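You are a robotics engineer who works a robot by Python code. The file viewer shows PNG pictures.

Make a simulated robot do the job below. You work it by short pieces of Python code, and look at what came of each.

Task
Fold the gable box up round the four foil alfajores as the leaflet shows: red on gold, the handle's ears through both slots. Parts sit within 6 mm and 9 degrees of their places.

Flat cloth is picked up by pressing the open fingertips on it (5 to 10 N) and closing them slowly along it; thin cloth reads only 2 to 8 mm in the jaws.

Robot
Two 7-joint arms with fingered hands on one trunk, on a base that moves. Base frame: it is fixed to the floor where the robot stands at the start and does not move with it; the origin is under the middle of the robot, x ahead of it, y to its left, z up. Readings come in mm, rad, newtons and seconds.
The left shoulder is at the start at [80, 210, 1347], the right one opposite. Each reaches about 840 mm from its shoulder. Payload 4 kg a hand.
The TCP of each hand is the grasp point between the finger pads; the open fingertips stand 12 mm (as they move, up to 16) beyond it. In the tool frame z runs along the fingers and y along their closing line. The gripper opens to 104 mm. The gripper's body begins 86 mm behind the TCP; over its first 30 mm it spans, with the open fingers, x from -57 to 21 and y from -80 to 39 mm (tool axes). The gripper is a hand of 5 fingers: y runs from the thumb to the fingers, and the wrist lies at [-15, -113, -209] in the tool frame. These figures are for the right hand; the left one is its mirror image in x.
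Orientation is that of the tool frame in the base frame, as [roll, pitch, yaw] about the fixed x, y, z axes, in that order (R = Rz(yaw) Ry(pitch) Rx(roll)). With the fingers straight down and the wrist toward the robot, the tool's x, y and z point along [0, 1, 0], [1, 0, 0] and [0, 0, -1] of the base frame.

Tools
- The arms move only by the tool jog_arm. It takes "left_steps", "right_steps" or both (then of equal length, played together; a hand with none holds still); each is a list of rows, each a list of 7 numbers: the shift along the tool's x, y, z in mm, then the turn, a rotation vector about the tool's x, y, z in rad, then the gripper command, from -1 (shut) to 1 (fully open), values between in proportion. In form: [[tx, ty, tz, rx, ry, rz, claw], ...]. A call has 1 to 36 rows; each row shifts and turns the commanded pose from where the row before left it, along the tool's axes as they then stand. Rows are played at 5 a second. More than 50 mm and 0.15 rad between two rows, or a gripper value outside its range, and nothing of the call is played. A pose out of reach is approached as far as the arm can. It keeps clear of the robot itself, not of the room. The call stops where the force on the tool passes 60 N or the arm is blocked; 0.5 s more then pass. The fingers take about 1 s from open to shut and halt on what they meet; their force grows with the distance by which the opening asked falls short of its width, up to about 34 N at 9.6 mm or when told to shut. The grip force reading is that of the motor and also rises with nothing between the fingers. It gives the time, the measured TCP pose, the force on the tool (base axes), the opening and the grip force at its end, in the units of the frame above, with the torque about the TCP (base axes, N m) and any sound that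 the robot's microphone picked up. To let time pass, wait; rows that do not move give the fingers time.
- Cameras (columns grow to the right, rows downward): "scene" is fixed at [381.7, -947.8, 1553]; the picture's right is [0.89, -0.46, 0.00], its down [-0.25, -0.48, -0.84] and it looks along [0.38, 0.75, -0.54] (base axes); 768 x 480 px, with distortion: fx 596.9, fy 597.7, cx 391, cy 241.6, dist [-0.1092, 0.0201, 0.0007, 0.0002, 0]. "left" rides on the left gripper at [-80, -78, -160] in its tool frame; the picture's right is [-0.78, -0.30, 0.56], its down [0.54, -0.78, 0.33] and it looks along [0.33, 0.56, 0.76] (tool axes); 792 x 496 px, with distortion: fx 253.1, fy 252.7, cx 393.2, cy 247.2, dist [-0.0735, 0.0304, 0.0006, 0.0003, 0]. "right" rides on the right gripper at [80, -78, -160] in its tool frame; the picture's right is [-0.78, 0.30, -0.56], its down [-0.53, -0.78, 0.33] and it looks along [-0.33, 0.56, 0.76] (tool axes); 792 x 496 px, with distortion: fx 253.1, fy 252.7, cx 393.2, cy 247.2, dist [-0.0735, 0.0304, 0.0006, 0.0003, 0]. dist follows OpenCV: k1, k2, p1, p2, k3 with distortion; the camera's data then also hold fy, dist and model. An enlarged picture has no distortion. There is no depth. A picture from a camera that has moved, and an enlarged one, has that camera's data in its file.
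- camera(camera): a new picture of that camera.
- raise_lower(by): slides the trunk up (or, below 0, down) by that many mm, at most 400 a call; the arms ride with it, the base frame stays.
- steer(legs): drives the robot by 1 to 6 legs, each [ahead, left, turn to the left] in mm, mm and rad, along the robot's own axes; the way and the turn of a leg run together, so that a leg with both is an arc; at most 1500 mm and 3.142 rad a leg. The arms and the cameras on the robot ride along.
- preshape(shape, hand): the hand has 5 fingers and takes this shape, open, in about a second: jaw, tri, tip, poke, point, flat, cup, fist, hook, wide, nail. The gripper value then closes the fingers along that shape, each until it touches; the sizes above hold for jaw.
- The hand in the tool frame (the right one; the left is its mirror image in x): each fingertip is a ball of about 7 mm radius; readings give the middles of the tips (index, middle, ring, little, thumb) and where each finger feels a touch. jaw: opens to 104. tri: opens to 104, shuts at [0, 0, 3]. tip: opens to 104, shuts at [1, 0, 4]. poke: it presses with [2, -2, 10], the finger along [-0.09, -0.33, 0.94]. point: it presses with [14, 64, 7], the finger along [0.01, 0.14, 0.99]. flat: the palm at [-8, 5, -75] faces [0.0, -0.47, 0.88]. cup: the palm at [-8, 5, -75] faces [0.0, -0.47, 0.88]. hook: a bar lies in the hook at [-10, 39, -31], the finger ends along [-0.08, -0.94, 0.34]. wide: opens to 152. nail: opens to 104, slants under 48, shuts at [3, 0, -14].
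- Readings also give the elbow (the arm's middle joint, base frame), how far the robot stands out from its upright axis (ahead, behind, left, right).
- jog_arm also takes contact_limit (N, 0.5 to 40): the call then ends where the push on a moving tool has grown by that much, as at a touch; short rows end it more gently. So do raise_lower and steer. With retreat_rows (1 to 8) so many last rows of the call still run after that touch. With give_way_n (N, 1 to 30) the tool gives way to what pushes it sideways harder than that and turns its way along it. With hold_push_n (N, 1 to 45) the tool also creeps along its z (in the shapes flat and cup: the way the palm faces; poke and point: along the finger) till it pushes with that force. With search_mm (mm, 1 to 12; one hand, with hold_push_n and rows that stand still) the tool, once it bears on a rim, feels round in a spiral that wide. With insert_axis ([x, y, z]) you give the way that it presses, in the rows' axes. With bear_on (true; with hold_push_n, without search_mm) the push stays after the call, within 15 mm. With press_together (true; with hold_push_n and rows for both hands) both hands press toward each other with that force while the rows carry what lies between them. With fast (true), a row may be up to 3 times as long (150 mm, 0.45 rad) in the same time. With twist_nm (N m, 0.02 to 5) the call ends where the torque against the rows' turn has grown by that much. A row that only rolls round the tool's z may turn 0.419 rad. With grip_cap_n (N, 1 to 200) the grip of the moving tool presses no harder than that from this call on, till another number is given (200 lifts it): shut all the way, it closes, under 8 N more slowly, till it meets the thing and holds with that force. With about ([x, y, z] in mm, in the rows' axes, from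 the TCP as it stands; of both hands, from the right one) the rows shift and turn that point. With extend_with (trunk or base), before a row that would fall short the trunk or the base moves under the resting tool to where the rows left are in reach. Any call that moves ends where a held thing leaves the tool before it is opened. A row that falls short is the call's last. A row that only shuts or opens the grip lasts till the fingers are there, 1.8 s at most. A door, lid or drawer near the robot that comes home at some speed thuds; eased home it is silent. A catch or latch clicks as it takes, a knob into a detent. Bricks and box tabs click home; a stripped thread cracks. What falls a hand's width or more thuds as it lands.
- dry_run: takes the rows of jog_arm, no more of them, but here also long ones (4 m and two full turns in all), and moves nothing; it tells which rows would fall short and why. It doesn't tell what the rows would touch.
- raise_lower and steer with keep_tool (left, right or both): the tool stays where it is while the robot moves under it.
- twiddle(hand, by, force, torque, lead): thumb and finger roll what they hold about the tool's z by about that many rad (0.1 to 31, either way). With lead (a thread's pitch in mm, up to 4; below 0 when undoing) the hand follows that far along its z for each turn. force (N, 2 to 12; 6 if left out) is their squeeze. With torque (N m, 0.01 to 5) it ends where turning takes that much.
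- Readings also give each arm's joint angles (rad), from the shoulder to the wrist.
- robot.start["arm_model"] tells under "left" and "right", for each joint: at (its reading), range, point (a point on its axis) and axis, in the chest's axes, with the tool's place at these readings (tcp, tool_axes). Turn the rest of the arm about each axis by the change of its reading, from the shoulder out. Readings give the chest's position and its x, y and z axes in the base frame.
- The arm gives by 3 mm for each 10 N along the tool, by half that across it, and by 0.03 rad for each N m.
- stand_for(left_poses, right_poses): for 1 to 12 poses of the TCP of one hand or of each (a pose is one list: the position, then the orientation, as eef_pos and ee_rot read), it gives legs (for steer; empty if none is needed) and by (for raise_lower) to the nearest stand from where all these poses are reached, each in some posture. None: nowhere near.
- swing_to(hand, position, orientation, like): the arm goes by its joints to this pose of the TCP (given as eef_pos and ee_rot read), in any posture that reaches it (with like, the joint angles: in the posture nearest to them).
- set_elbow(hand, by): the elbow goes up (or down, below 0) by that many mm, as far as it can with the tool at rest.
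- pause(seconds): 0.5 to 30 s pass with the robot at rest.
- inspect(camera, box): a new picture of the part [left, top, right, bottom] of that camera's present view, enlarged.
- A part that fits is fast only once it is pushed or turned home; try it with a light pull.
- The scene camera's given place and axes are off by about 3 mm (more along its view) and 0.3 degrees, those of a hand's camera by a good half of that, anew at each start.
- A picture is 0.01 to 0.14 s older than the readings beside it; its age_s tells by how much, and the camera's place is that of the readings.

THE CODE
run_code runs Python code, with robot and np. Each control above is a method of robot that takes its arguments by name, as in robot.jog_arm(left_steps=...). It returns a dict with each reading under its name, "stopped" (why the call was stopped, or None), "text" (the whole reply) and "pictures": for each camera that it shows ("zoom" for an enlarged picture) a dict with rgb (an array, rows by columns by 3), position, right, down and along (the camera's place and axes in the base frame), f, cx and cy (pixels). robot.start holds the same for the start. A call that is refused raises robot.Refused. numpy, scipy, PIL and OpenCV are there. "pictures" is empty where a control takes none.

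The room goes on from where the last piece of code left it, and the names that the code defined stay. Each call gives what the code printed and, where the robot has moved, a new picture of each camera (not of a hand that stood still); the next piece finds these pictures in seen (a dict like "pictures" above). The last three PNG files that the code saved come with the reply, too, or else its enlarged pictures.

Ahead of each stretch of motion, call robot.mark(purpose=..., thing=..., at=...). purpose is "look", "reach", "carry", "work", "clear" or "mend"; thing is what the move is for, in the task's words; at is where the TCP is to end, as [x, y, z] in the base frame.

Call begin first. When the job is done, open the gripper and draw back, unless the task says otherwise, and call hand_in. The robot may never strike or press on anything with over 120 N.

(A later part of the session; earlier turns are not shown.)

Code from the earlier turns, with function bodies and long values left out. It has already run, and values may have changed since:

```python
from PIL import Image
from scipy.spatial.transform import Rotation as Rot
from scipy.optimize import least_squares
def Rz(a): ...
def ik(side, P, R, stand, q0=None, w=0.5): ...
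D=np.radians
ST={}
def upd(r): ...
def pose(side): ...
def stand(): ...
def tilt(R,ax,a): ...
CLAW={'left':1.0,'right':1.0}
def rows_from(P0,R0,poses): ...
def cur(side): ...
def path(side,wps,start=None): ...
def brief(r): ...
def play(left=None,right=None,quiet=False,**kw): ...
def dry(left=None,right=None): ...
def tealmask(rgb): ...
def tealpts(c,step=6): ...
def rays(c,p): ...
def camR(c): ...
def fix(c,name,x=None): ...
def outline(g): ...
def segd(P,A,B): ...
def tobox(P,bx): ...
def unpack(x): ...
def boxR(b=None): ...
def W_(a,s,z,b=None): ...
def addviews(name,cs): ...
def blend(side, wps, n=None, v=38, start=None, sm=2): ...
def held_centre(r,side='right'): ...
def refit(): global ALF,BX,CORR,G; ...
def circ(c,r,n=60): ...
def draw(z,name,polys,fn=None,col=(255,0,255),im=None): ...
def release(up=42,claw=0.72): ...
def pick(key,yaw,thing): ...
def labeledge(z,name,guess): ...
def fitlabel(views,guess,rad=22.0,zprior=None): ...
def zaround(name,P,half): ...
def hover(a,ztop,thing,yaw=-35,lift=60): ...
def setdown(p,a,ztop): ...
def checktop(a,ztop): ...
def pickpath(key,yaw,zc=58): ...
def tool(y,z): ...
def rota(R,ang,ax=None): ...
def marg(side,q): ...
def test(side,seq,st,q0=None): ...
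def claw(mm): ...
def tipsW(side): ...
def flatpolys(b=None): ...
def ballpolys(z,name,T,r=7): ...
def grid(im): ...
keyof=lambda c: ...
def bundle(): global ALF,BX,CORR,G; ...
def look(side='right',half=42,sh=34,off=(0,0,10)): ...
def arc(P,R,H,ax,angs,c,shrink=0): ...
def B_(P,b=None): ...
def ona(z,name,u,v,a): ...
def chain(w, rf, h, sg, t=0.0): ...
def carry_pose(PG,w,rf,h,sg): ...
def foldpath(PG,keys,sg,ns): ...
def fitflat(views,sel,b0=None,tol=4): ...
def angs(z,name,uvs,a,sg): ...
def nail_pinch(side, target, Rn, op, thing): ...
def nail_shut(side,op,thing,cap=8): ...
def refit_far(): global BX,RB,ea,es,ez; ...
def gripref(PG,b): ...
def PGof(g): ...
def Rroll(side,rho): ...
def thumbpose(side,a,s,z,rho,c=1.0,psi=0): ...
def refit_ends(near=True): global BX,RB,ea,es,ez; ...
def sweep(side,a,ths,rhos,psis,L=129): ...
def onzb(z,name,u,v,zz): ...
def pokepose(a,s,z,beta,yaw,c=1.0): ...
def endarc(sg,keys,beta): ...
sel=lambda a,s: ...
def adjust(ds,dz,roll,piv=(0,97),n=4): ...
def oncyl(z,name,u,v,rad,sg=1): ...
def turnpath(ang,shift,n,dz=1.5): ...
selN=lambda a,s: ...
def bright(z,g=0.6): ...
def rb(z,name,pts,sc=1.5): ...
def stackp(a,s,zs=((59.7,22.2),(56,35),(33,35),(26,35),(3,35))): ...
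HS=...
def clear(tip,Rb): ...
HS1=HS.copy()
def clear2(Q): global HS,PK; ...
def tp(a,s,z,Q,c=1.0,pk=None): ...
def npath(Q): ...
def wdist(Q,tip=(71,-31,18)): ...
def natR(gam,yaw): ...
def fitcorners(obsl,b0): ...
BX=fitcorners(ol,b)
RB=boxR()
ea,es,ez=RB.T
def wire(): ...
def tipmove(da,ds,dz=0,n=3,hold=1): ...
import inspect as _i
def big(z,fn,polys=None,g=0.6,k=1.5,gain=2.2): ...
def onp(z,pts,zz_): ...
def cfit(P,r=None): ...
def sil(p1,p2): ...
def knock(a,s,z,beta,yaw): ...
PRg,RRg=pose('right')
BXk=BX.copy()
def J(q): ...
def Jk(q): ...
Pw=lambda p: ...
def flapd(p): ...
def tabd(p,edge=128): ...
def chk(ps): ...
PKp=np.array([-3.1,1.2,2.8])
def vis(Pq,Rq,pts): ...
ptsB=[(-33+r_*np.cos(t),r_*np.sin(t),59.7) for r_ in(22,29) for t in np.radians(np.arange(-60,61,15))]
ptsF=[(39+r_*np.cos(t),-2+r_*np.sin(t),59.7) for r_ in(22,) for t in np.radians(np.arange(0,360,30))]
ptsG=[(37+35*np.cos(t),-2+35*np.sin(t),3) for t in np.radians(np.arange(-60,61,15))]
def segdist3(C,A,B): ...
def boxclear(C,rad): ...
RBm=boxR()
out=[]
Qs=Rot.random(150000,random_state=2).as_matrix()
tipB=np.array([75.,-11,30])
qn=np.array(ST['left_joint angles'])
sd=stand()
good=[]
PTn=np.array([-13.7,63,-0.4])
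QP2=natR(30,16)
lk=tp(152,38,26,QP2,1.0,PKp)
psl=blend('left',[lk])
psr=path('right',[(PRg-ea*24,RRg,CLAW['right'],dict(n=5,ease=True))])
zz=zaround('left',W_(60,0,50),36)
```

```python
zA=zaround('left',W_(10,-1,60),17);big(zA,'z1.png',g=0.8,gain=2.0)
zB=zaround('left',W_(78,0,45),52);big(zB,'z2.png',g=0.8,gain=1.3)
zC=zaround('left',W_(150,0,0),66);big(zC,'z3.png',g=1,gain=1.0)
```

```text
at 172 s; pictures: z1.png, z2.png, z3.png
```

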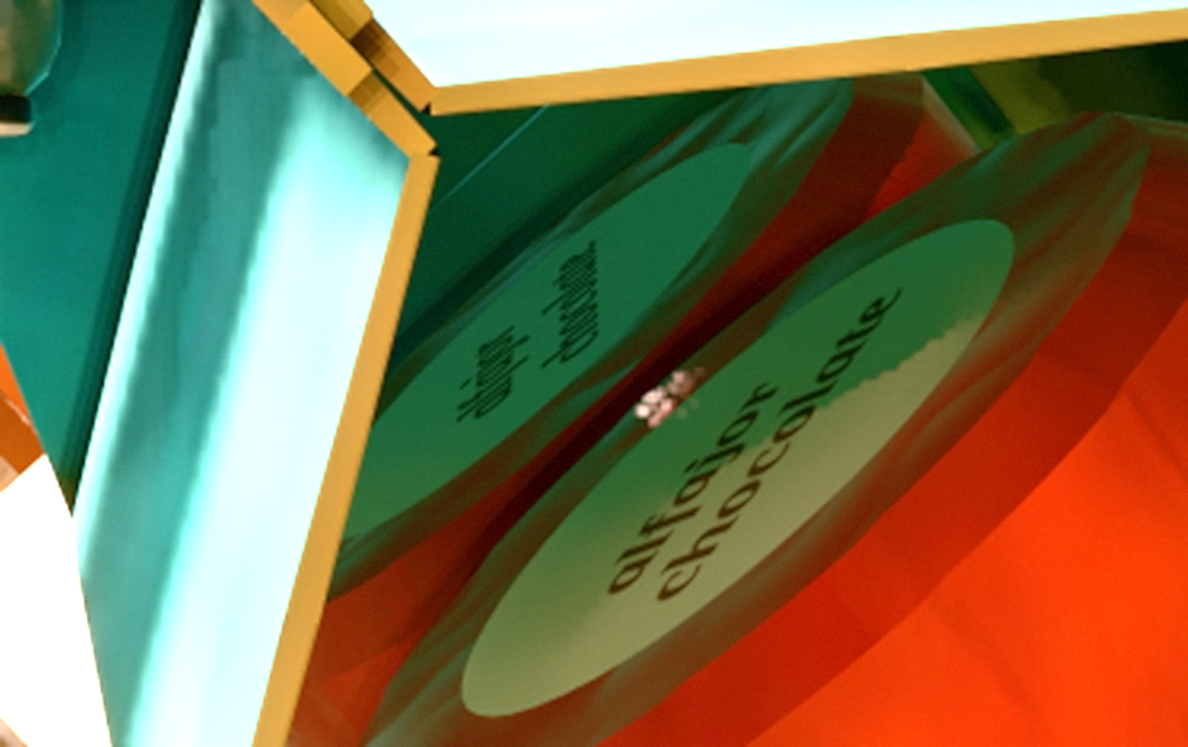

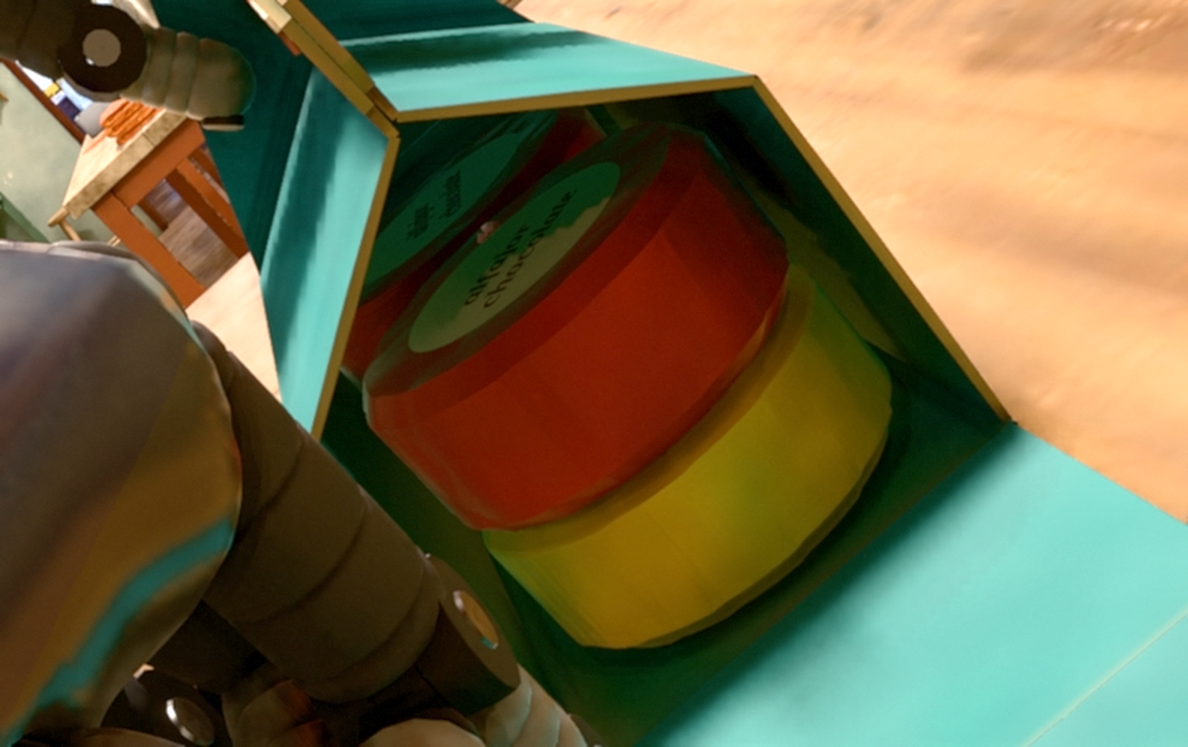

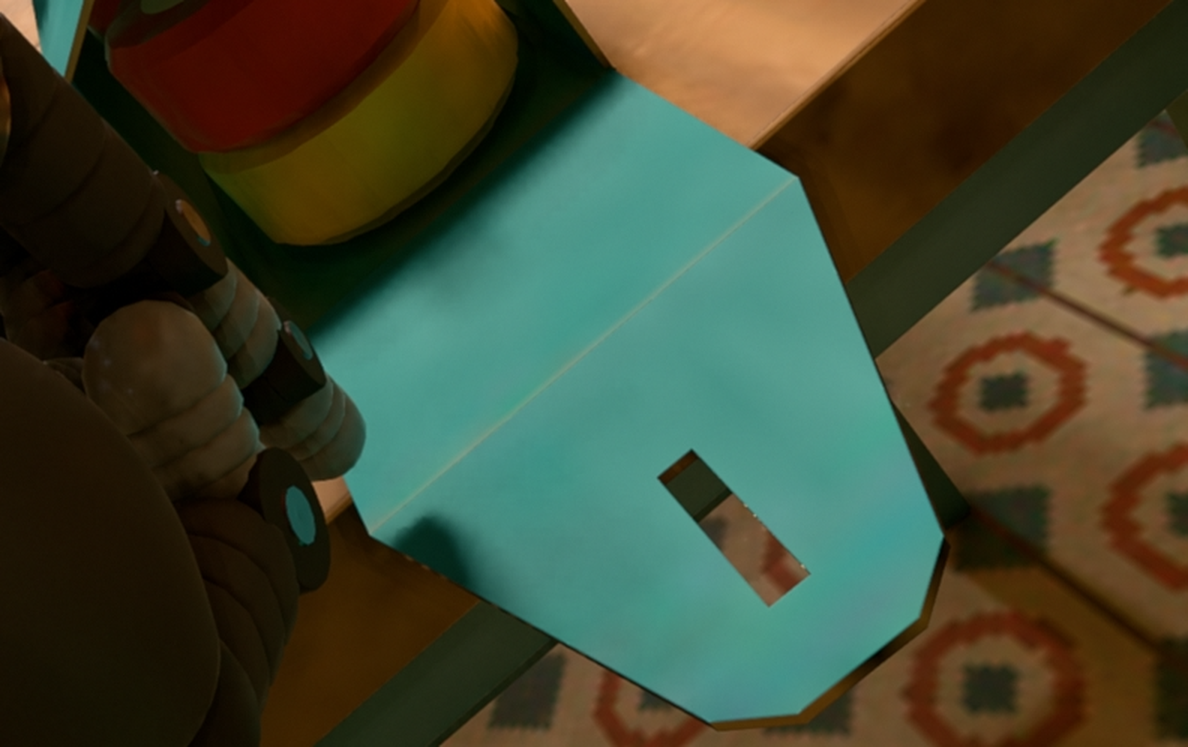

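```python
def fitview(groups,prior=True):
    # groups: list of (zoom, pix, model point, kind); returns correction (t,rv) of rays in box frame
    dat=[(rb(z,'left',[p]),np.array(m,float),k) for z,p,m,k in groups]
    def T(x,o,d):
        Q=Rot.from_rotvec(x[3:6]/1000).as_matrix();return o+x[:3],d@Q.T
    def f(x):
        e=[]
        for (o,d),m,k in dat:
            o2,d2=T(x,o,d);d2=d2[0]/np.linalg.norm(d2[0]);m=m.copy()
            if k=='flap': m[2]+=x[6]*(m[0]-80)/100
            if k=='lean': m[1]+=x[7]
            if k=='apex': m[1]+=x[8];m[2]+=x[9]
            v=m-o2;e+=list((v-d2*(v@d2))/0.15)
        return np.r_[e,x[:3]/3,x[3:6]/8,x[6]/3,x[7]/2,x[8]/2,x[9]/1.0]
    s=least_squares(f,np.zeros(10));print('x',s.x.round(2),'max err',(np.abs(s.fun[:-10]).max()*0.15).round(2))
    return lambda z,pts,zz_:(lambda o,d:o+d*((zz_-o[2])/d[:,2])[:,None])(*T(s.x,*rb(z,'left',pts))),s.x
gr=[(zC,p,(a,s,0),'flap') for p,a,s in(((798,177),145.92,-41.7),((369,535),145.92,41.7),((944,539),210.97,-15.83),((920,617),216.78,-8.03),((801,714),216.78,8.03),((709,723),210.97,15.83),((693,449),175.97,-3.07),((657,477),175.97,3.07),((810,574),203.96,-3.07),((769,606),203.96,3.07),((615,70),80,-41.7))]
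gr+=[(zB,(1011,423),(80,-41.7,0),''),(zB,(755,81),(77.7,-41.7,64.85),'lean'),(zA,(433,101),(77.7,-1.2,93.3),'apex'),(zA,(424,155),(77.7,1.2,93.3),'apex')]
ON,xv=fitview(gr)
lf=[(1013,240),(1005,275),(970,335),(900,420),(800,525),(700,612),(600,680),(540,707),(490,716),(465,700),(464,668),(490,612),(550,535),(620,463),(770,325),(860,262),(930,228),(985,220)]
lb=[(750,152),(742,185),(700,250),(640,318),(560,393),(470,465),(400,512),(352,535),(725,144),(660,175),(440,352),(385,410)]
for zl_ in(59,59.7,60.4): print(zl_,'front',cfit(ON(zA,lf,zl_)),'back',cfit(ON(zA,lb,zl_)),cfit(ON(zA,lb,zl_),22.2)[0][:2])
print('crease',ON(zB,[(950,473),(800,597),(650,735)],0))
gbot=[(889,415),(878,450),(850,495),(800,548),(740,598),(680,634),(630,648),(585,645)]
gbot0=[(800,560),(740,608),(690,636)]
rbot=[(787,265),(778,310),(745,365),(690,420),(630,465),(560,505),(510,524),(472,526)]
for zb in(2.5,3.5,4.5): print(zb,'gold',cfit(ON(zB,gbot,zb),34.8),'red',cfit(ON(zB,rbot,zb+29.85),34.8))
```

```text
x [  0.1  -1.6   1.   -4.3  -1.2 -10.6   1.3  -0.1  -0.5  -0.9] max err 0.84
59 front (array([35.9, -1.9, 22.4]), np.float64(1.1537183157794928)) back (array([-37.1,   2.4,  22.2]), np.float64(0.35808208878641423)) [-37.1   2.4]
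59.7 front (array([38.8, -1.8, 22.1]), np.float64(1.141887680972797)) back (array([-33.4,   2.4,  22. ]), np.float64(0.35441026471240633)) [-33.5   2.5]
60.4 front (array([41.7, -1.8, 21.9]), np.float64(1.1300573707597188)) back (array([-29.8,   2.5,  21.8]), np.float64(0.3507384424985318)) [-29.9   2.6]
crease [[ 79.1 -30.    0. ]
 [ 78.2  -0.8   0. ]
 [ 80.8  30.1  -0. ]]
2.5 gold (array([36.4, -1.8, 30. ]), np.float64(0.4780373837209879)) red (array([39.2, -2.7, 30. ]), np.float64(1.5756387340464073))
3.5 gold (array([38.4, -1.8, 30. ]), np.float64(0.5089552219149311)) red (array([41.7, -2.7, 30. ]), np.float64(1.7920523122802408))
4.5 gold (array([40.3, -1.8, 30. ]), np.float64(0.5403304411097238)) red (array([44.2, -2.6, 30. ]), np.float64(2.002188128088953))
at 172 s; pictures: none, as the robot has not moved
```

```python
o0=B_(fix(zB,'left')['position']);Qc=Rot.from_rotvec(xv[3:6]/1000).as_matrix()
unc=lambda p:o0+Qc.T@(np.array(p,float)-o0-xv[:3])
print('gold centre in arm frame',unc([37,-2,15]),'far ear',unc([-50,0,110]),'near ear',unc([91,0,108]))
gc=unc([37,-2,15]);nrm=np.array([np.cos(D(20)),-np.sin(D(20)),0])
hovp=gc+nrm*(42+5)+[0,0,-2]
robot.mark(purpose='mend',thing='front gold alfajor (push both stacks 2.5 mm in)',at=[float(x) for x in tp(*hovp,QP2,1.0,PTn)[0]])
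r=upd(robot.preshape(shape='point',hand='left'));print(ST['left_fingertips'],B_(tipsW('left')[0]))
psl=blend('left',[tp(hovp[0]+14,hovp[1]+2,hovp[2]+6,QP2,1.0,PTn),tp(*hovp,QP2,1.0,PTn)],v=17,sm=1)
Pr,Rr=pose('right');Pg=Pr-es*0.9+ez*0.6
psr=[(Pg,Rr,CLAW['right']),(Pg,Rr,-0.8),(Pg,Rr,-1),(Pg,Rr,-1),(Pg,Rr,-1),(Pg-ez*1.0,Rr,-1)]
for p_,R_,c_ in psl: print(B_(p_+R_@PTn),end=' ')
dry(left=psl,right=psr)
```

```text
gold centre in arm frame [36.8 -2.9 14.3] far ear [-50.1  -2.2 109.4] near ear [ 90.9  -0.7 107.3]
[[-13.0, 60.3, 2.6], [10.0, -8.0, -52.0], [25.1, -11.1, -56.3], [38.1, -10.2, -62.1], [-18.5, 32.9, -26.9]] [106.2  11.6  55.3]
[103.2   4.3  49.8] [100.3  -3.2  38.8] [ 96.9 -11.6  26.2] [ 90.5 -16.8  17.4] [ 81.  -19.   12.3] every row is in reach
left fingertips at the last pose, as now bent (base frame): [[793.0, 33.0, 871.0], [845.0, 105.0, 884.0], [860.0, 104.0, 886.0], [873.0, 102.0, 892.0], [802.0, 70.0, 883.0]]
right fingertips at the last pose, as now bent (base frame): [[781.0, -101.0, 971.0], [781.0, -84.0, 971.0], [782.0, -68.0, 975.0], [784.0, -54.0, 987.0], [817.0, -97.0, 967.0]]
at 173 s; pictures: scene
```

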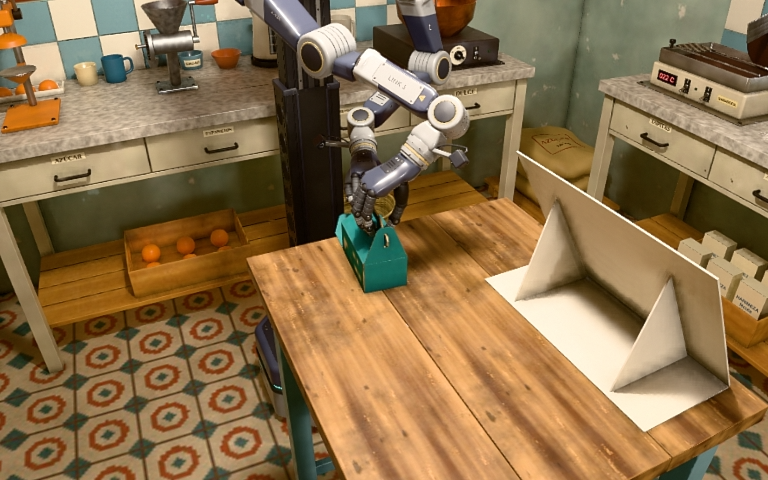

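```python
zs=zaround('scene',W_(20,0,60),52)
im=draw(zs,'scene',wire());Image.fromarray(im).resize((1188,747),Image.LANCZOS).save('z1.png')
zw=zaround('left',W_(120,0,30),100);big(zw,'z2.png',wire(),g=0.9,gain=1.2)
print(ST['left_force'],ST.get('heard'),ST['right_force']);print(r['text'][-600:])
```

```text
[0.2, -0.3, 0.3] click, click [1.6, -0.1, -0.4]
6, -0.1, -0.4]
right_torque: [0.05, 0.0, 0.02]
right_finger_gap: 22.2
right_finger_force: 0.1
right_shape: jaw
right_fingertips: [[5.5, 16.8, 3.9], [-11.1, 17.4, 4.4], [-27.0, 19.0, 0.2], [-42.6, 19.8, -11.5], [-0.9, -18.7, 1.7]]
right_joint angles: [-0.506, 1.143, 0.101, 0.119, -0.775, -1.691, 2.15]
right_elbow: [818.8, 173.3, 1237.6]
trunk travel left (down, up): [-753.0, 87.0]
robot x, y, heading: [910.5, 482.5, -1.614]
stands out: [620.0, 270.0, 366.0, 297.0]
chest position: [912.5, 478.5, 1377.3]
chest axes: [[-0.0432, -0.9991, -0.0023], [0.9991, -0.0432, -0.0005], [0.0004, -0.0023, 1.0]]
at 173 s; pictures: z1.png, z2.png
```

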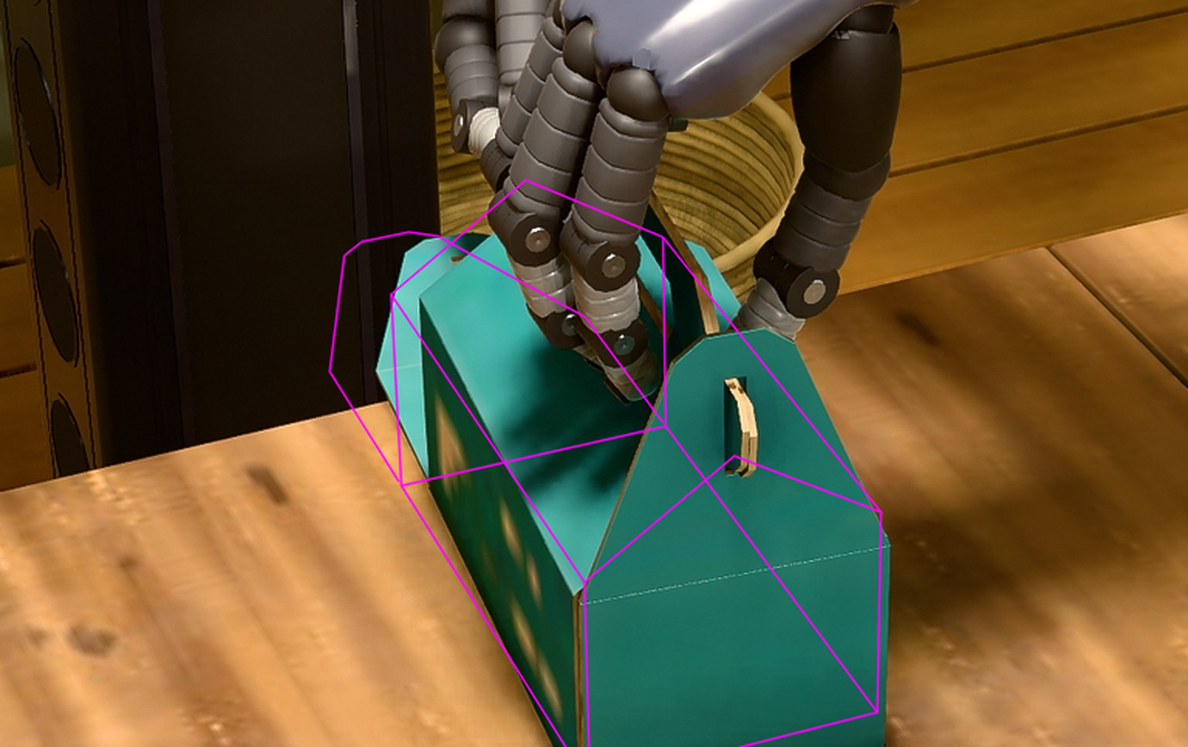

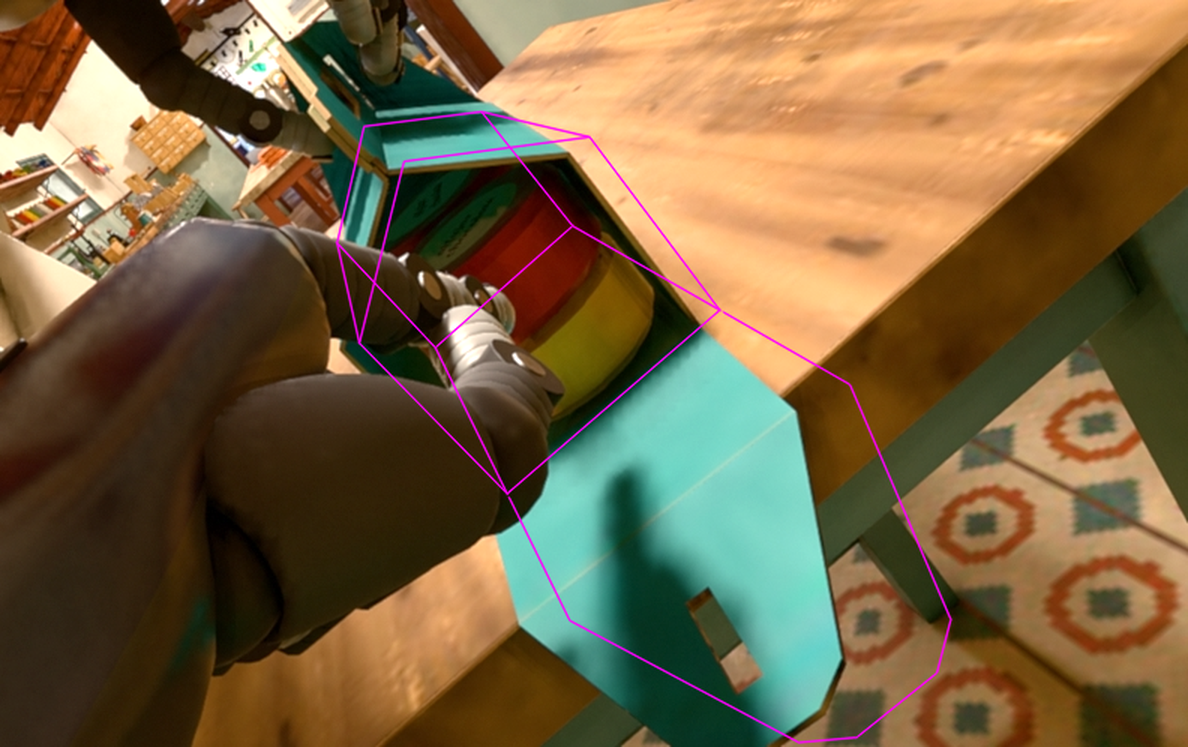

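```python
zA=zaround('left',W_(10,3,60),17);big(zA,'z1.png',g=0.8,gain=2.0)
zB=zaround('left',W_(74,4,45),52);big(zB,'z2.png',g=0.8,gain=1.3)
zC=zaround('left',W_(150,14,0),66);big(zC,'z3.png',g=1,gain=1.0)
```

```text
at 173 s; pictures: z1.png, z2.png, z3.png
```

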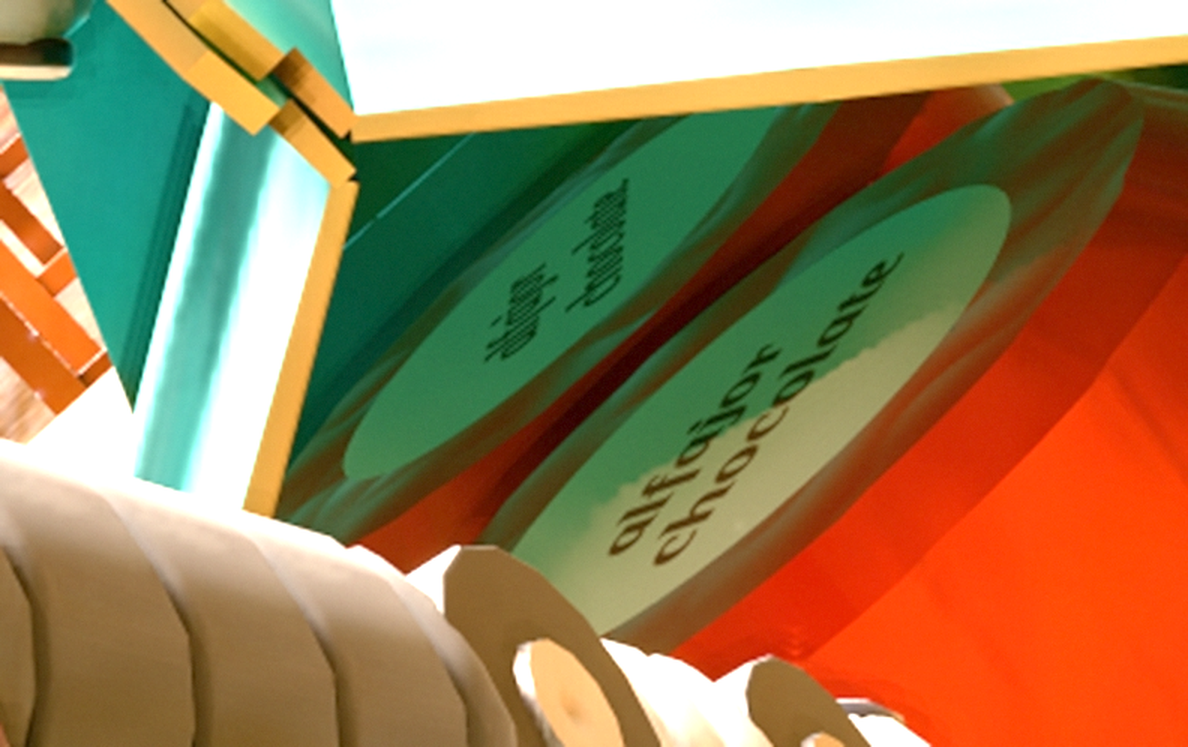

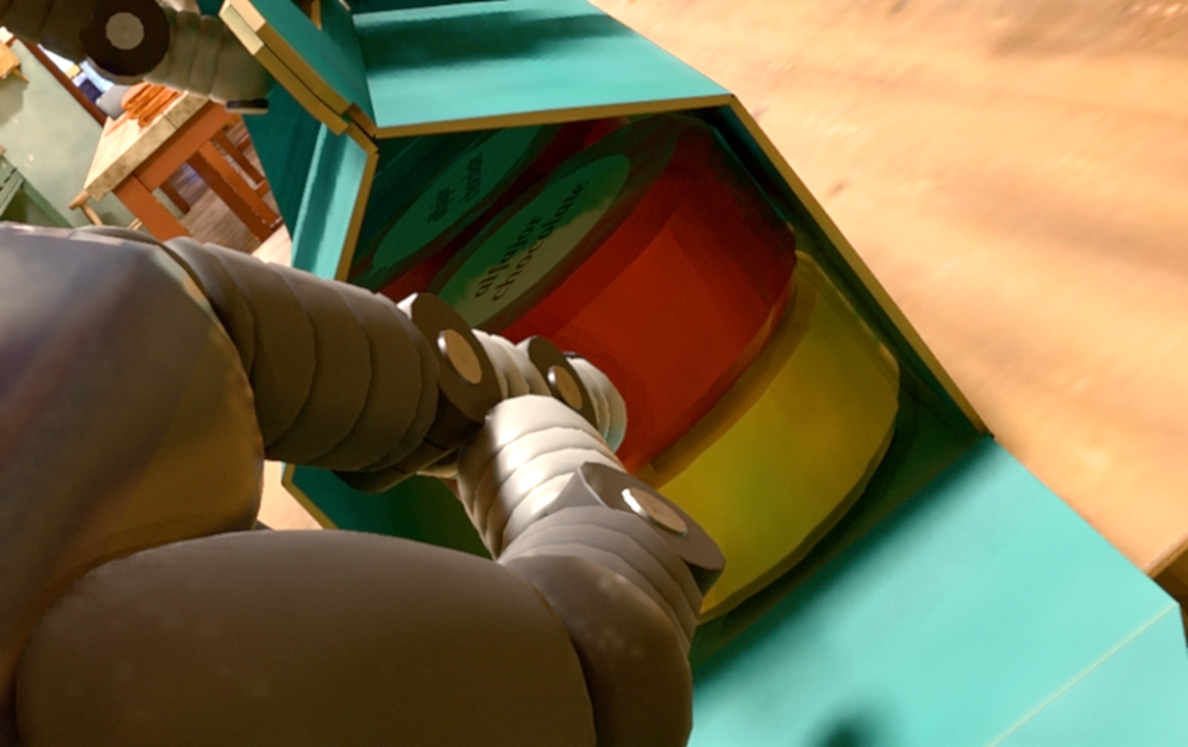

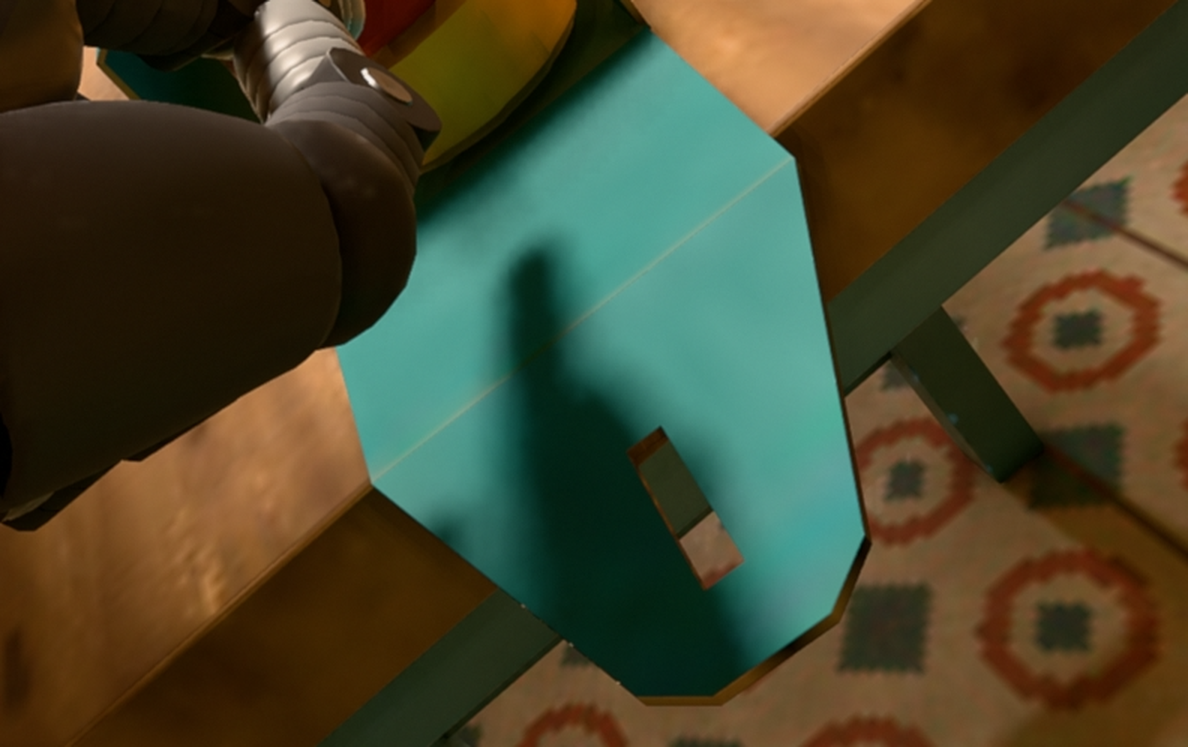

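```python
fl=(((795,158),145.92,-41.7),((372,483),145.92,41.7),((865,537),210.97,-15.83),((832,613),216.78,-8.03),((716,696),216.78,8.03),((636,696),210.97,15.83),((661,427),175.97,-3.07),((626,452),175.97,3.07),((745,562),203.96,-3.07),((708,590),203.96,3.07),((650,29),80,-41.7))
Pm=np.array([[a,s] for p,a,s in fl]);Po=onp(zC,[p for p,a,s in fl],-0.4)[:,:2]
def res(x):
    c,s=np.cos(x[2]),np.sin(x[2]);return (Pm@np.array([[c,s],[-s,c]])+x[:2]-Po).ravel()
s_=least_squares(res,[0,0,0]);print(s_.x[:2],np.degrees(s_.x[2]),np.abs(s_.fun).max())
BXo=BX.copy();eao,eso=ea.copy(),es.copy();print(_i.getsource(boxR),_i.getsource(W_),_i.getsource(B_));print(ea,es,BX,np.degrees(BX[3]))
```

```text
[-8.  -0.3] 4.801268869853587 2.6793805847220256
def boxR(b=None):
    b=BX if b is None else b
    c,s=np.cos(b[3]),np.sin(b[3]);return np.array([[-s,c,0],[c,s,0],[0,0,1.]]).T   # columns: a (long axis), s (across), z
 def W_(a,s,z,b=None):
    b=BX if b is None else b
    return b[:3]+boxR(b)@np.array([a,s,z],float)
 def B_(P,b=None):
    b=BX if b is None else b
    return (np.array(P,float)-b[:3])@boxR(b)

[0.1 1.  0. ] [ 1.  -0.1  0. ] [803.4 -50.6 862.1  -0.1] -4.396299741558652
at 173 s; pictures: none, as the robot has not moved
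```

```python
def setBX(da,ds,dyaw):
    global RB,ea,es
    p=W_(da,ds,0);BX[:2]=p[:2];BX[3]-=dyaw;RB=boxR();ea=RB[:,0].copy();es=RB[:,1].copy()
setBX(-7,-0.3,D(4.8))
gr=[(zC,p,(a,s,0),'flap') for p,a,s in fl]
gr+=[(zB,(990,436),(80,-41.7,0),''),(zB,(732,100),(77.7,-41.7,64.85),'lean'),(zB,(287,481),(77.7,41.7,64.85),'lean'),(zA,(353,128),(77.7,-1.2,93.3),'apex'),(zA,(343,180),(77.7,1.2,93.3),'apex')]
ON,xv=fitview(gr)
lf=[(1010,205),(1003,245),(965,315),(900,392),(820,472),(740,540),(660,600),(610,632),(515,545),(560,495),(620,435),(700,360),(790,282),(880,220),(940,193),(985,185)]
lb=[(772,115),(735,180),(680,245),(610,315),(530,380),(450,435),(390,472),(355,480),(343,462),(365,420),(415,360),(470,297),(640,152),(690,120)]
for zl_ in(59,59.7,60.4): print(zl_,'front',cfit(ON(zA,lf,zl_)),'back',cfit(ON(zA,lb,zl_)),cfit(ON(zA,lb,zl_),22.2)[0][:2])
gbot=[(899,385),(895,420),(878,462),(845,502),(800,547),(750,587),(705,615)]
rbot=[(795,255),(785,300),(760,340),(725,385),(680,432),(635,468)]
for zb in(2.5,3.5,4.5): print(zb,'gold',cfit(ON(zB,gbot,zb),34.8),'red',cfit(ON(zB,rbot,zb+29.85),34.8))
print('crease',ON(zB,[(940,473),(830,560),(720,655)],0))
```

```text
x [ 0.8  1.5  0.9 -4.5  0.9  5.9  1.1  0.1 -0.3 -0.6] max err 0.82
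59 front (array([39.1, -4.3, 22.2]), np.float64(1.0427982618990939)) back (array([-35.3,   3.3,  21.9]), np.float64(1.0570875032335074)) [-35.4   3.2]
59.7 front (array([42.1, -4.5, 22. ]), np.float64(1.0321346746410498)) back (array([-31.6,   3. ,  21.7]), np.float64(1.0462778117145888)) [-31.7   2.9]
60.4 front (array([45. , -4.6, 21.8]), np.float64(1.021471081252649)) back (array([-27.9,   2.8,  21.4]), np.float64(1.0354681274593496)) [-28.1   2.6]
2.5 gold (array([39.7, -4.3, 30. ]), np.float64(0.7641275148068942)) red (array([44.3, -2.4, 30. ]), np.float64(0.5686431340056401))
3.5 gold (array([41.7, -4.3, 30. ]), np.float64(0.7907017490682335)) red (array([47. , -2.3, 30. ]), np.float64(0.5192243901406783))
4.5 gold (array([43.7, -4.3, 30. ]), np.float64(0.8171408339891215)) red (array([49.6, -2.3, 30. ]), np.float64(0.4705201607741003))
crease [[ 79.  -32.4  -0. ]
 [ 78.9 -11.1  -0. ]
 [ 80.8  11.3   0. ]]
at 173 s; pictures: none, as the robot has not moved
```

```python
o0=B_(fix(zB,'left')['position']);Qc=Rot.from_rotvec(xv[3:6]/1000).as_matrix()
unc=lambda p:o0+Qc.T@(np.array(p,float)-o0-xv[:3])
u1,u2=unc([80,0,0]),unc([-80,0,0]);print(u1,u2,unc([80,0,65]))
setBX((u1[0]+u2[0])/2,(u1[1]+u2[1])/2,np.arctan2(u1[1]-u2[1],160));print(BX[:3],np.degrees(BX[3]))
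zs=zaround('scene',W_(20,0,50),56)
im=draw(zs,'scene',wire());Image.fromarray(im).resize((1188,747),Image.LANCZOS).save('z1.png')
zr=zaround('right',W_(-50,10,70),70)
hl=[[W_(-91,0,103),W_(-91,0,115),W_(-84,0,120),W_(-66,0,120),W_(-48,0,135),W_(48,0,135)]]
im=draw(zr,'right',wire()+hl,im=bright(zr,0.8));Image.fromarray(im).resize((1188,747),Image.LANCZOS).save('z2.png')
print(B_(pose('right')[0]),[B_(t) for t in tipsW('right')],ST['right_touch'] if 'right_touch' in r else None)
```

```text
[79.4  0.6 -1. ] [-80.6   1.5  -1.1] [79.4  0.3 64. ]
[803.5 -58.3 862.1] -8.85579024461146
[-38.7   3.9 109.3] [array([-45.7, -12.7, 107.9]), array([-29.3, -14.9, 107.6]), array([-13.5, -17.3, 112. ]), array([  2. , -17.8, 123.8]), array([-36. ,  22. , 104.8])] None
at 173 s; pictures: z1.png, z2.png
```

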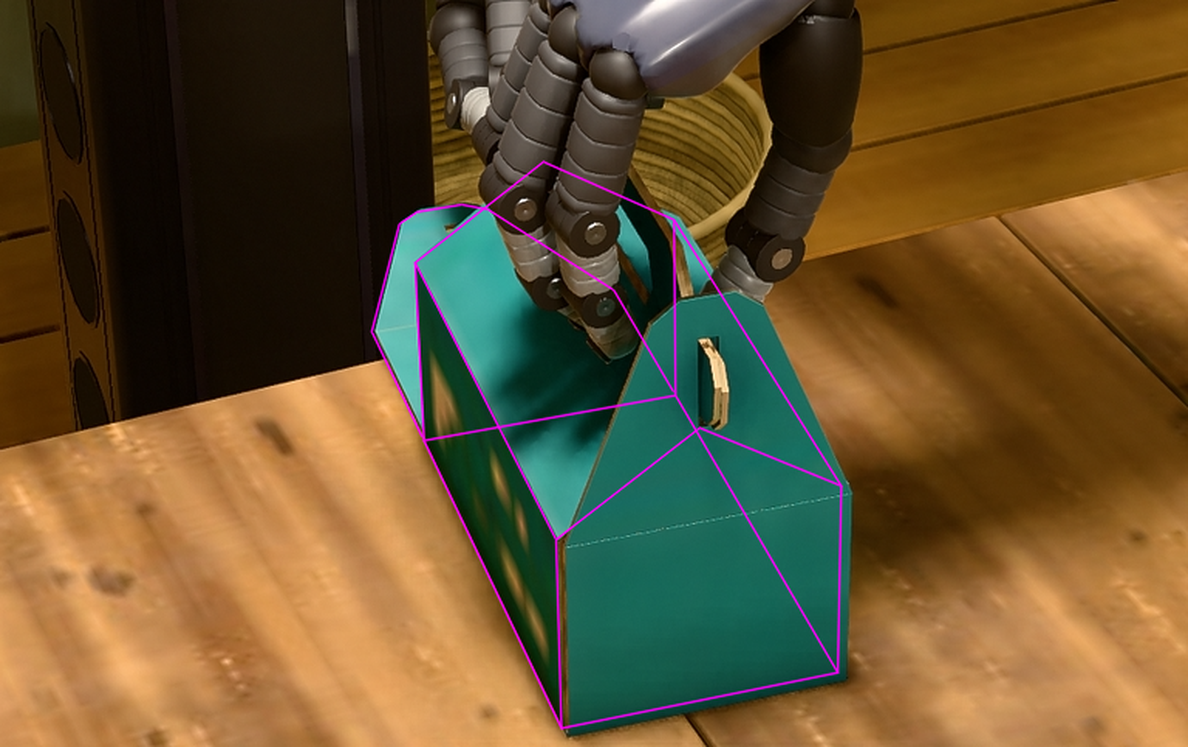

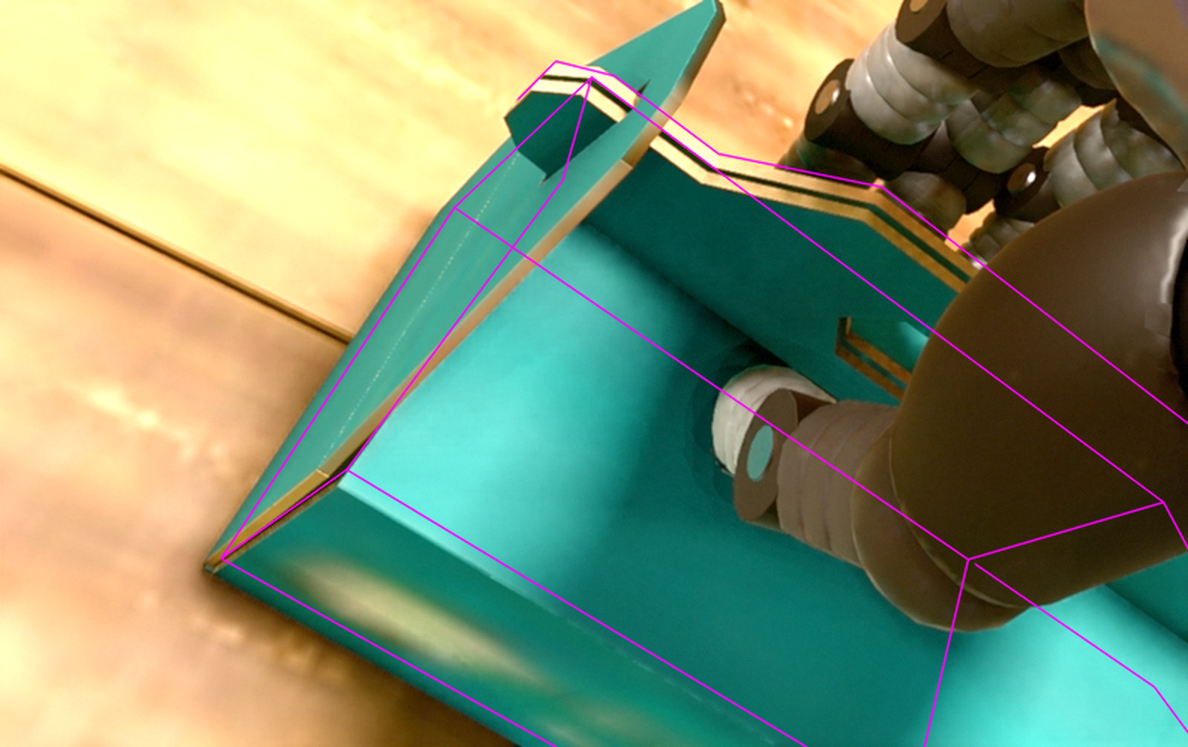

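```python
Pr,Rr=pose('right')
Rg=Rz(BX[3]-BXk[3])@RRg
for pitch in(8,):
    Qp=Rot.from_rotvec(es*D(-pitch)).as_matrix();Rg2=Qp@Rg
    print('wrist',B_(W_(-49,2.3,110)+Rg@np.array([-15,-113,-209])),B_(W_(-49,2.3,110)+Rg2@np.array([-15,-113,-209])))
    Pg=W_(-49,2.3,110.3)
    print([B_(Pg+Rg2@np.array(t)) for t in ST['right_fingertips']])
    psr=path('right',[(Pg,Rg2,CLAW['right'],dict(n=4,ease=True))])
    dry(right=psr+[(Pg-ea*10,Rg2,-0.58)])
```

```text
wrist [-32.4 146.4 298.7] [ -6.3 146.4 294.6]
[array([-54.9, -14.8, 109.9]), array([-38.5, -15.8, 107.3]), array([-22.2, -17. , 109.5]), array([ -5.2, -16.2, 119. ]), array([-48.4,  20.5, 105.6])]
right hand would fall short: row 5 (row 5: joint 4 at its end (1 is at the shoulder); short by 5.0 mm and 0.0 rad; the last pose is in reach with the trunk moved by -50.0 mm; with extend_with the robot looks for a place from which the rows are in reach)
right fingertips at the last pose, as now bent (base frame): [[777.0, -120.0, 973.0], [778.0, -103.0, 971.0], [780.0, -87.0, 973.0], [783.0, -71.0, 983.0], [812.0, -119.0, 969.0]]
at 173 s; pictures: scene
```

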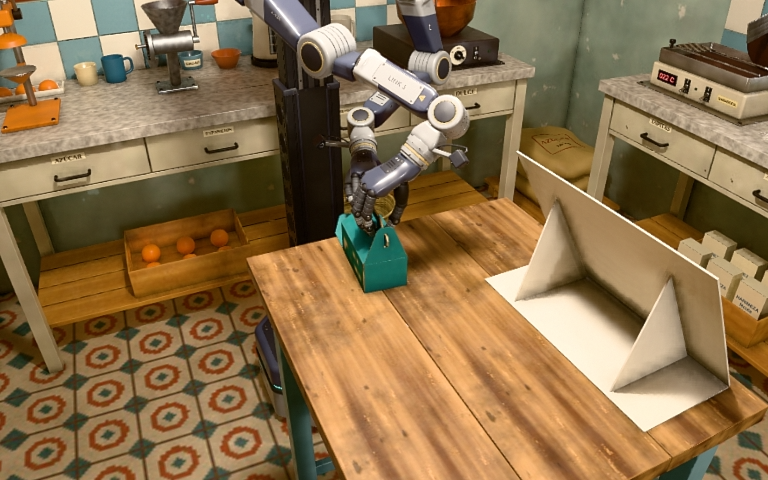

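```python
Rg2=Rot.from_rotvec(es*D(-12)).as_matrix()@Rg;Pg=W_(-49.5,2.3,110.3)
psr=path('right',[(Pg,Rg2,CLAW['right'],dict(n=4,ease=True))])
robot.mark(purpose='reach',thing='box handles (hold the box)',at=[float(x) for x in Pg])
r=play(right=psr+[psr[-1]])
print(B_(pose('right')[0]),[B_(t) for t in tipsW('right')],np.degrees(Rot.from_matrix(pose('right')[1]@Rg2.T).as_rotvec()@boxR()),B_(np.array(ST['right_elbow'])))
zr=zaround('right',W_(-50,10,90),55)
im=draw(zr,'right',wire()+hl,im=bright(zr,0.8));Image.fromarray(im).resize((1188,747),Image.LANCZOS).save('z1.png')
zl=zaround('left',W_(-20,0,110),30);big(zl,'z2.png',hl+wire(),g=0.8,gain=1.4)
```

```text
t 174.7 stopped None
  left [854.2, 99.6, 889.2] [2.614, -0.002, -0.363] F [0.5, 0.0, 0.0] gap 0.0 gf 0.0 el [1203.8, 413.2, 1090.8]
  right [796.3, -107.6, 973.8] [2.974, -0.202, -1.703] F [-1.0, 0.3, -0.1] gap 22.2 gf 0.1 el [817.2, 192.2, 1205.6]
  > right joints allow a turn about the tool's z of: [0.0, -4.014]
[-49.8   0.5 111.7] [array([-55.8, -16.6, 111.8]), array([-39.6, -17.6, 108.1]), array([-23.2, -18.9, 109.2]), array([ -5.6, -18.1, 117.5]), array([-49.5,  18.7, 106.8])] [0.4 0.1 0.2] [249.6 -25.  343.5]
at 175 s; pictures: scene, right, z1.png, z2.png
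```

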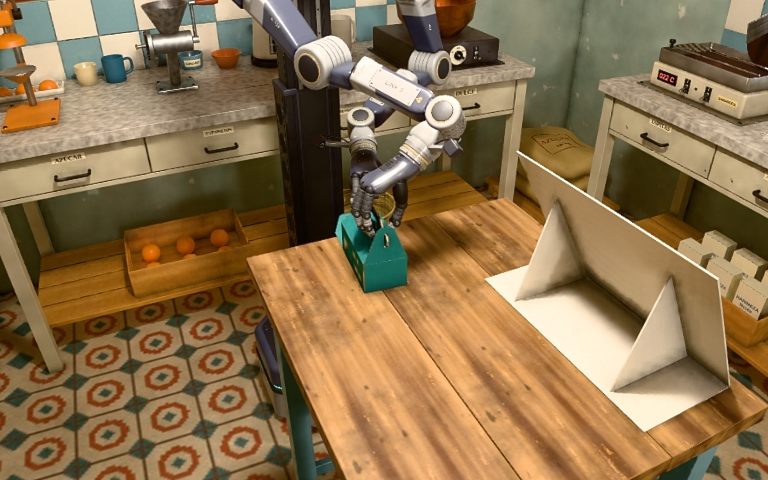

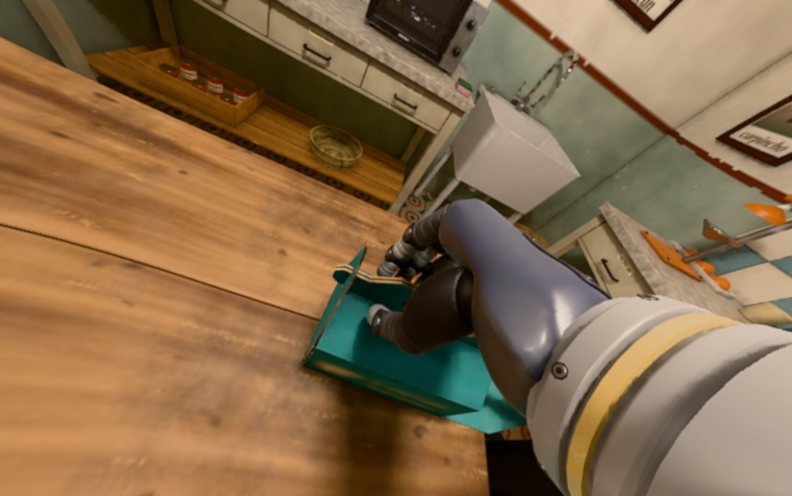

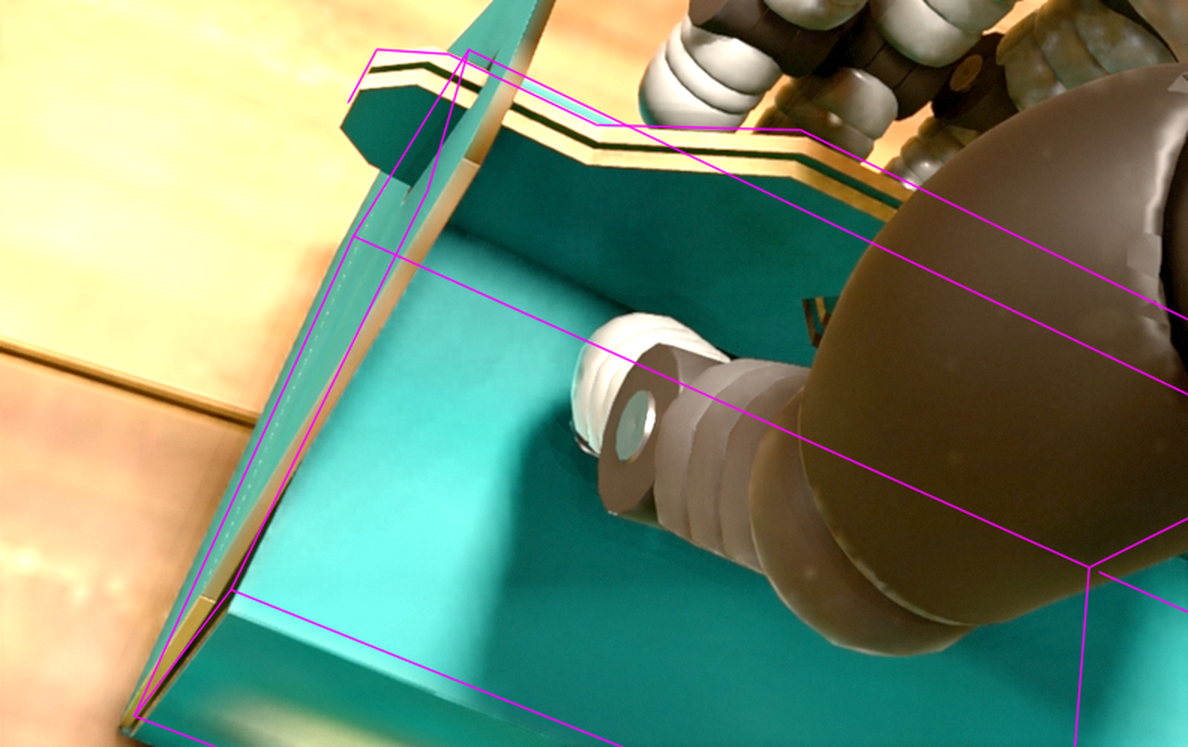

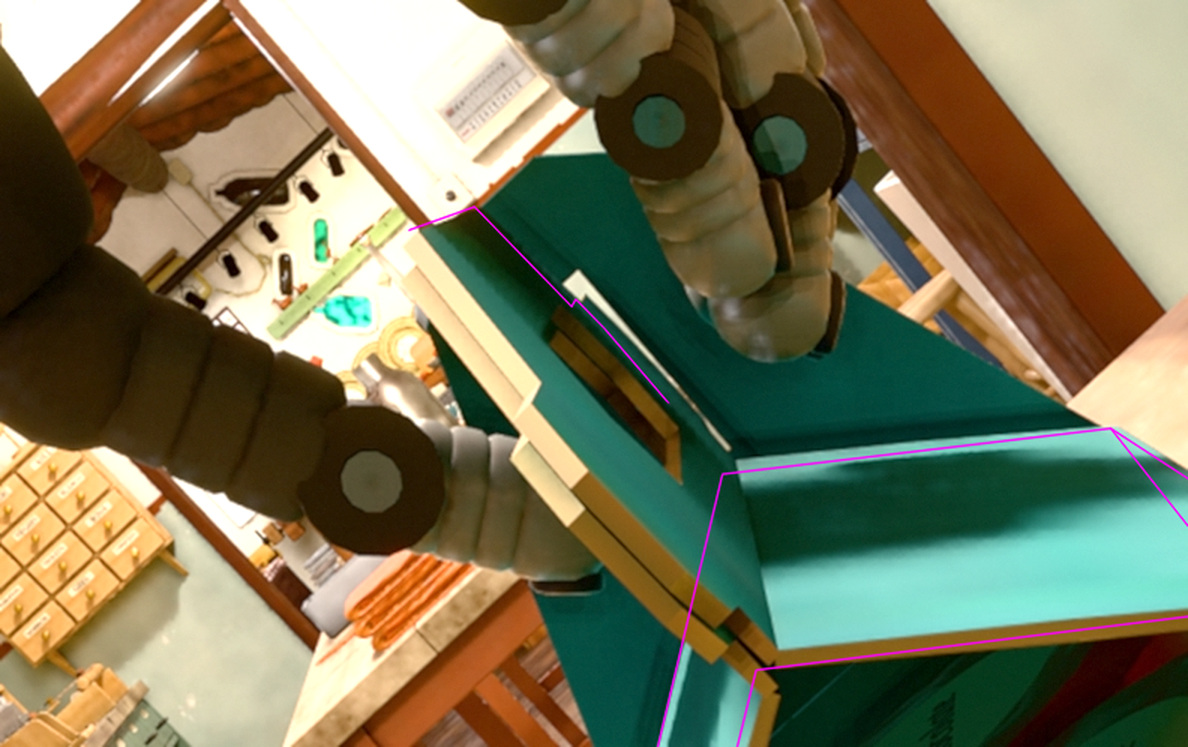

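```python
Pr,Rr=pose('right');Pq=Pr+es*1.7-ez*1.3
psr=[(Pq,Rr,CLAW['right']),(Pq,Rr,-0.75),(Pq,Rr,-1),(Pq,Rr,-1),(Pq,Rr,-1),(Pq,Rr,-1)]
r=play(right=psr,grip_cap_n=5)
print(B_(pose('right')[0]),[B_(t) for t in tipsW('right')],r.get('right_mean force'),r['right_torque'])
zA2=zaround('left',W_(17,1,60),17);big(zA2,'z1.png',g=0.8,gain=2.0)
zB2=zaround('left',W_(78,0,45),52);big(zB2,'z2.png',wire()+stackp(40.3,-4.3)[3:]+stackp(42.6,-4.4)[:1]+stackp(-31.1,3)[:1],g=0.8,gain=1.3)
zC2=zaround('left',W_(158,0,0),66);big(zC2,'z3.png',wire(),g=1,gain=1.0)
```

```text
t 176.8 stopped None
  left [854.1, 99.6, 889.2] [2.614, -0.002, -0.365] F [-0.2, -1.2, 0.4] gap 0.0 gf 0.1 el [1203.8, 413.2, 1090.8]
  right [799.2, -107.3, 972.9] [2.975, -0.201, -1.702] F [-0.9, -0.3, -0.5] gap 0.1 gf 5.3 el [817.1, 190.6, 1210.8]
  > left_mean force: [-0.02, 0.19, 0.15]
  > right_mean force: [-0.33, -0.19, 0.46]
  > right_touch: [[6.2, 2.2, 3.8], [-10.7, 1.4, 2.8], [-27.6, 1.9, 0.2], [-44.0, 3.1, -22.0], [0.1, -2.6, 4.2]]
  > right joints allow a turn about the tool's z of: [0.0, -4.014]
[-49.1   3.3 110.8] [array([-55.1,  -3.9, 109.5]), array([-38.7,  -4.4, 107.2]), array([-21.6,  -4.1, 105.5]), array([ -5.3,   2.2, 114.6]), array([-49.5,  10.4, 106.1])] [-0.33, -0.19, 0.46] [0.0, 0.0, 0.11]
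at 177 s; pictures: scene, right, z1.png, z2.png, z3.png
```

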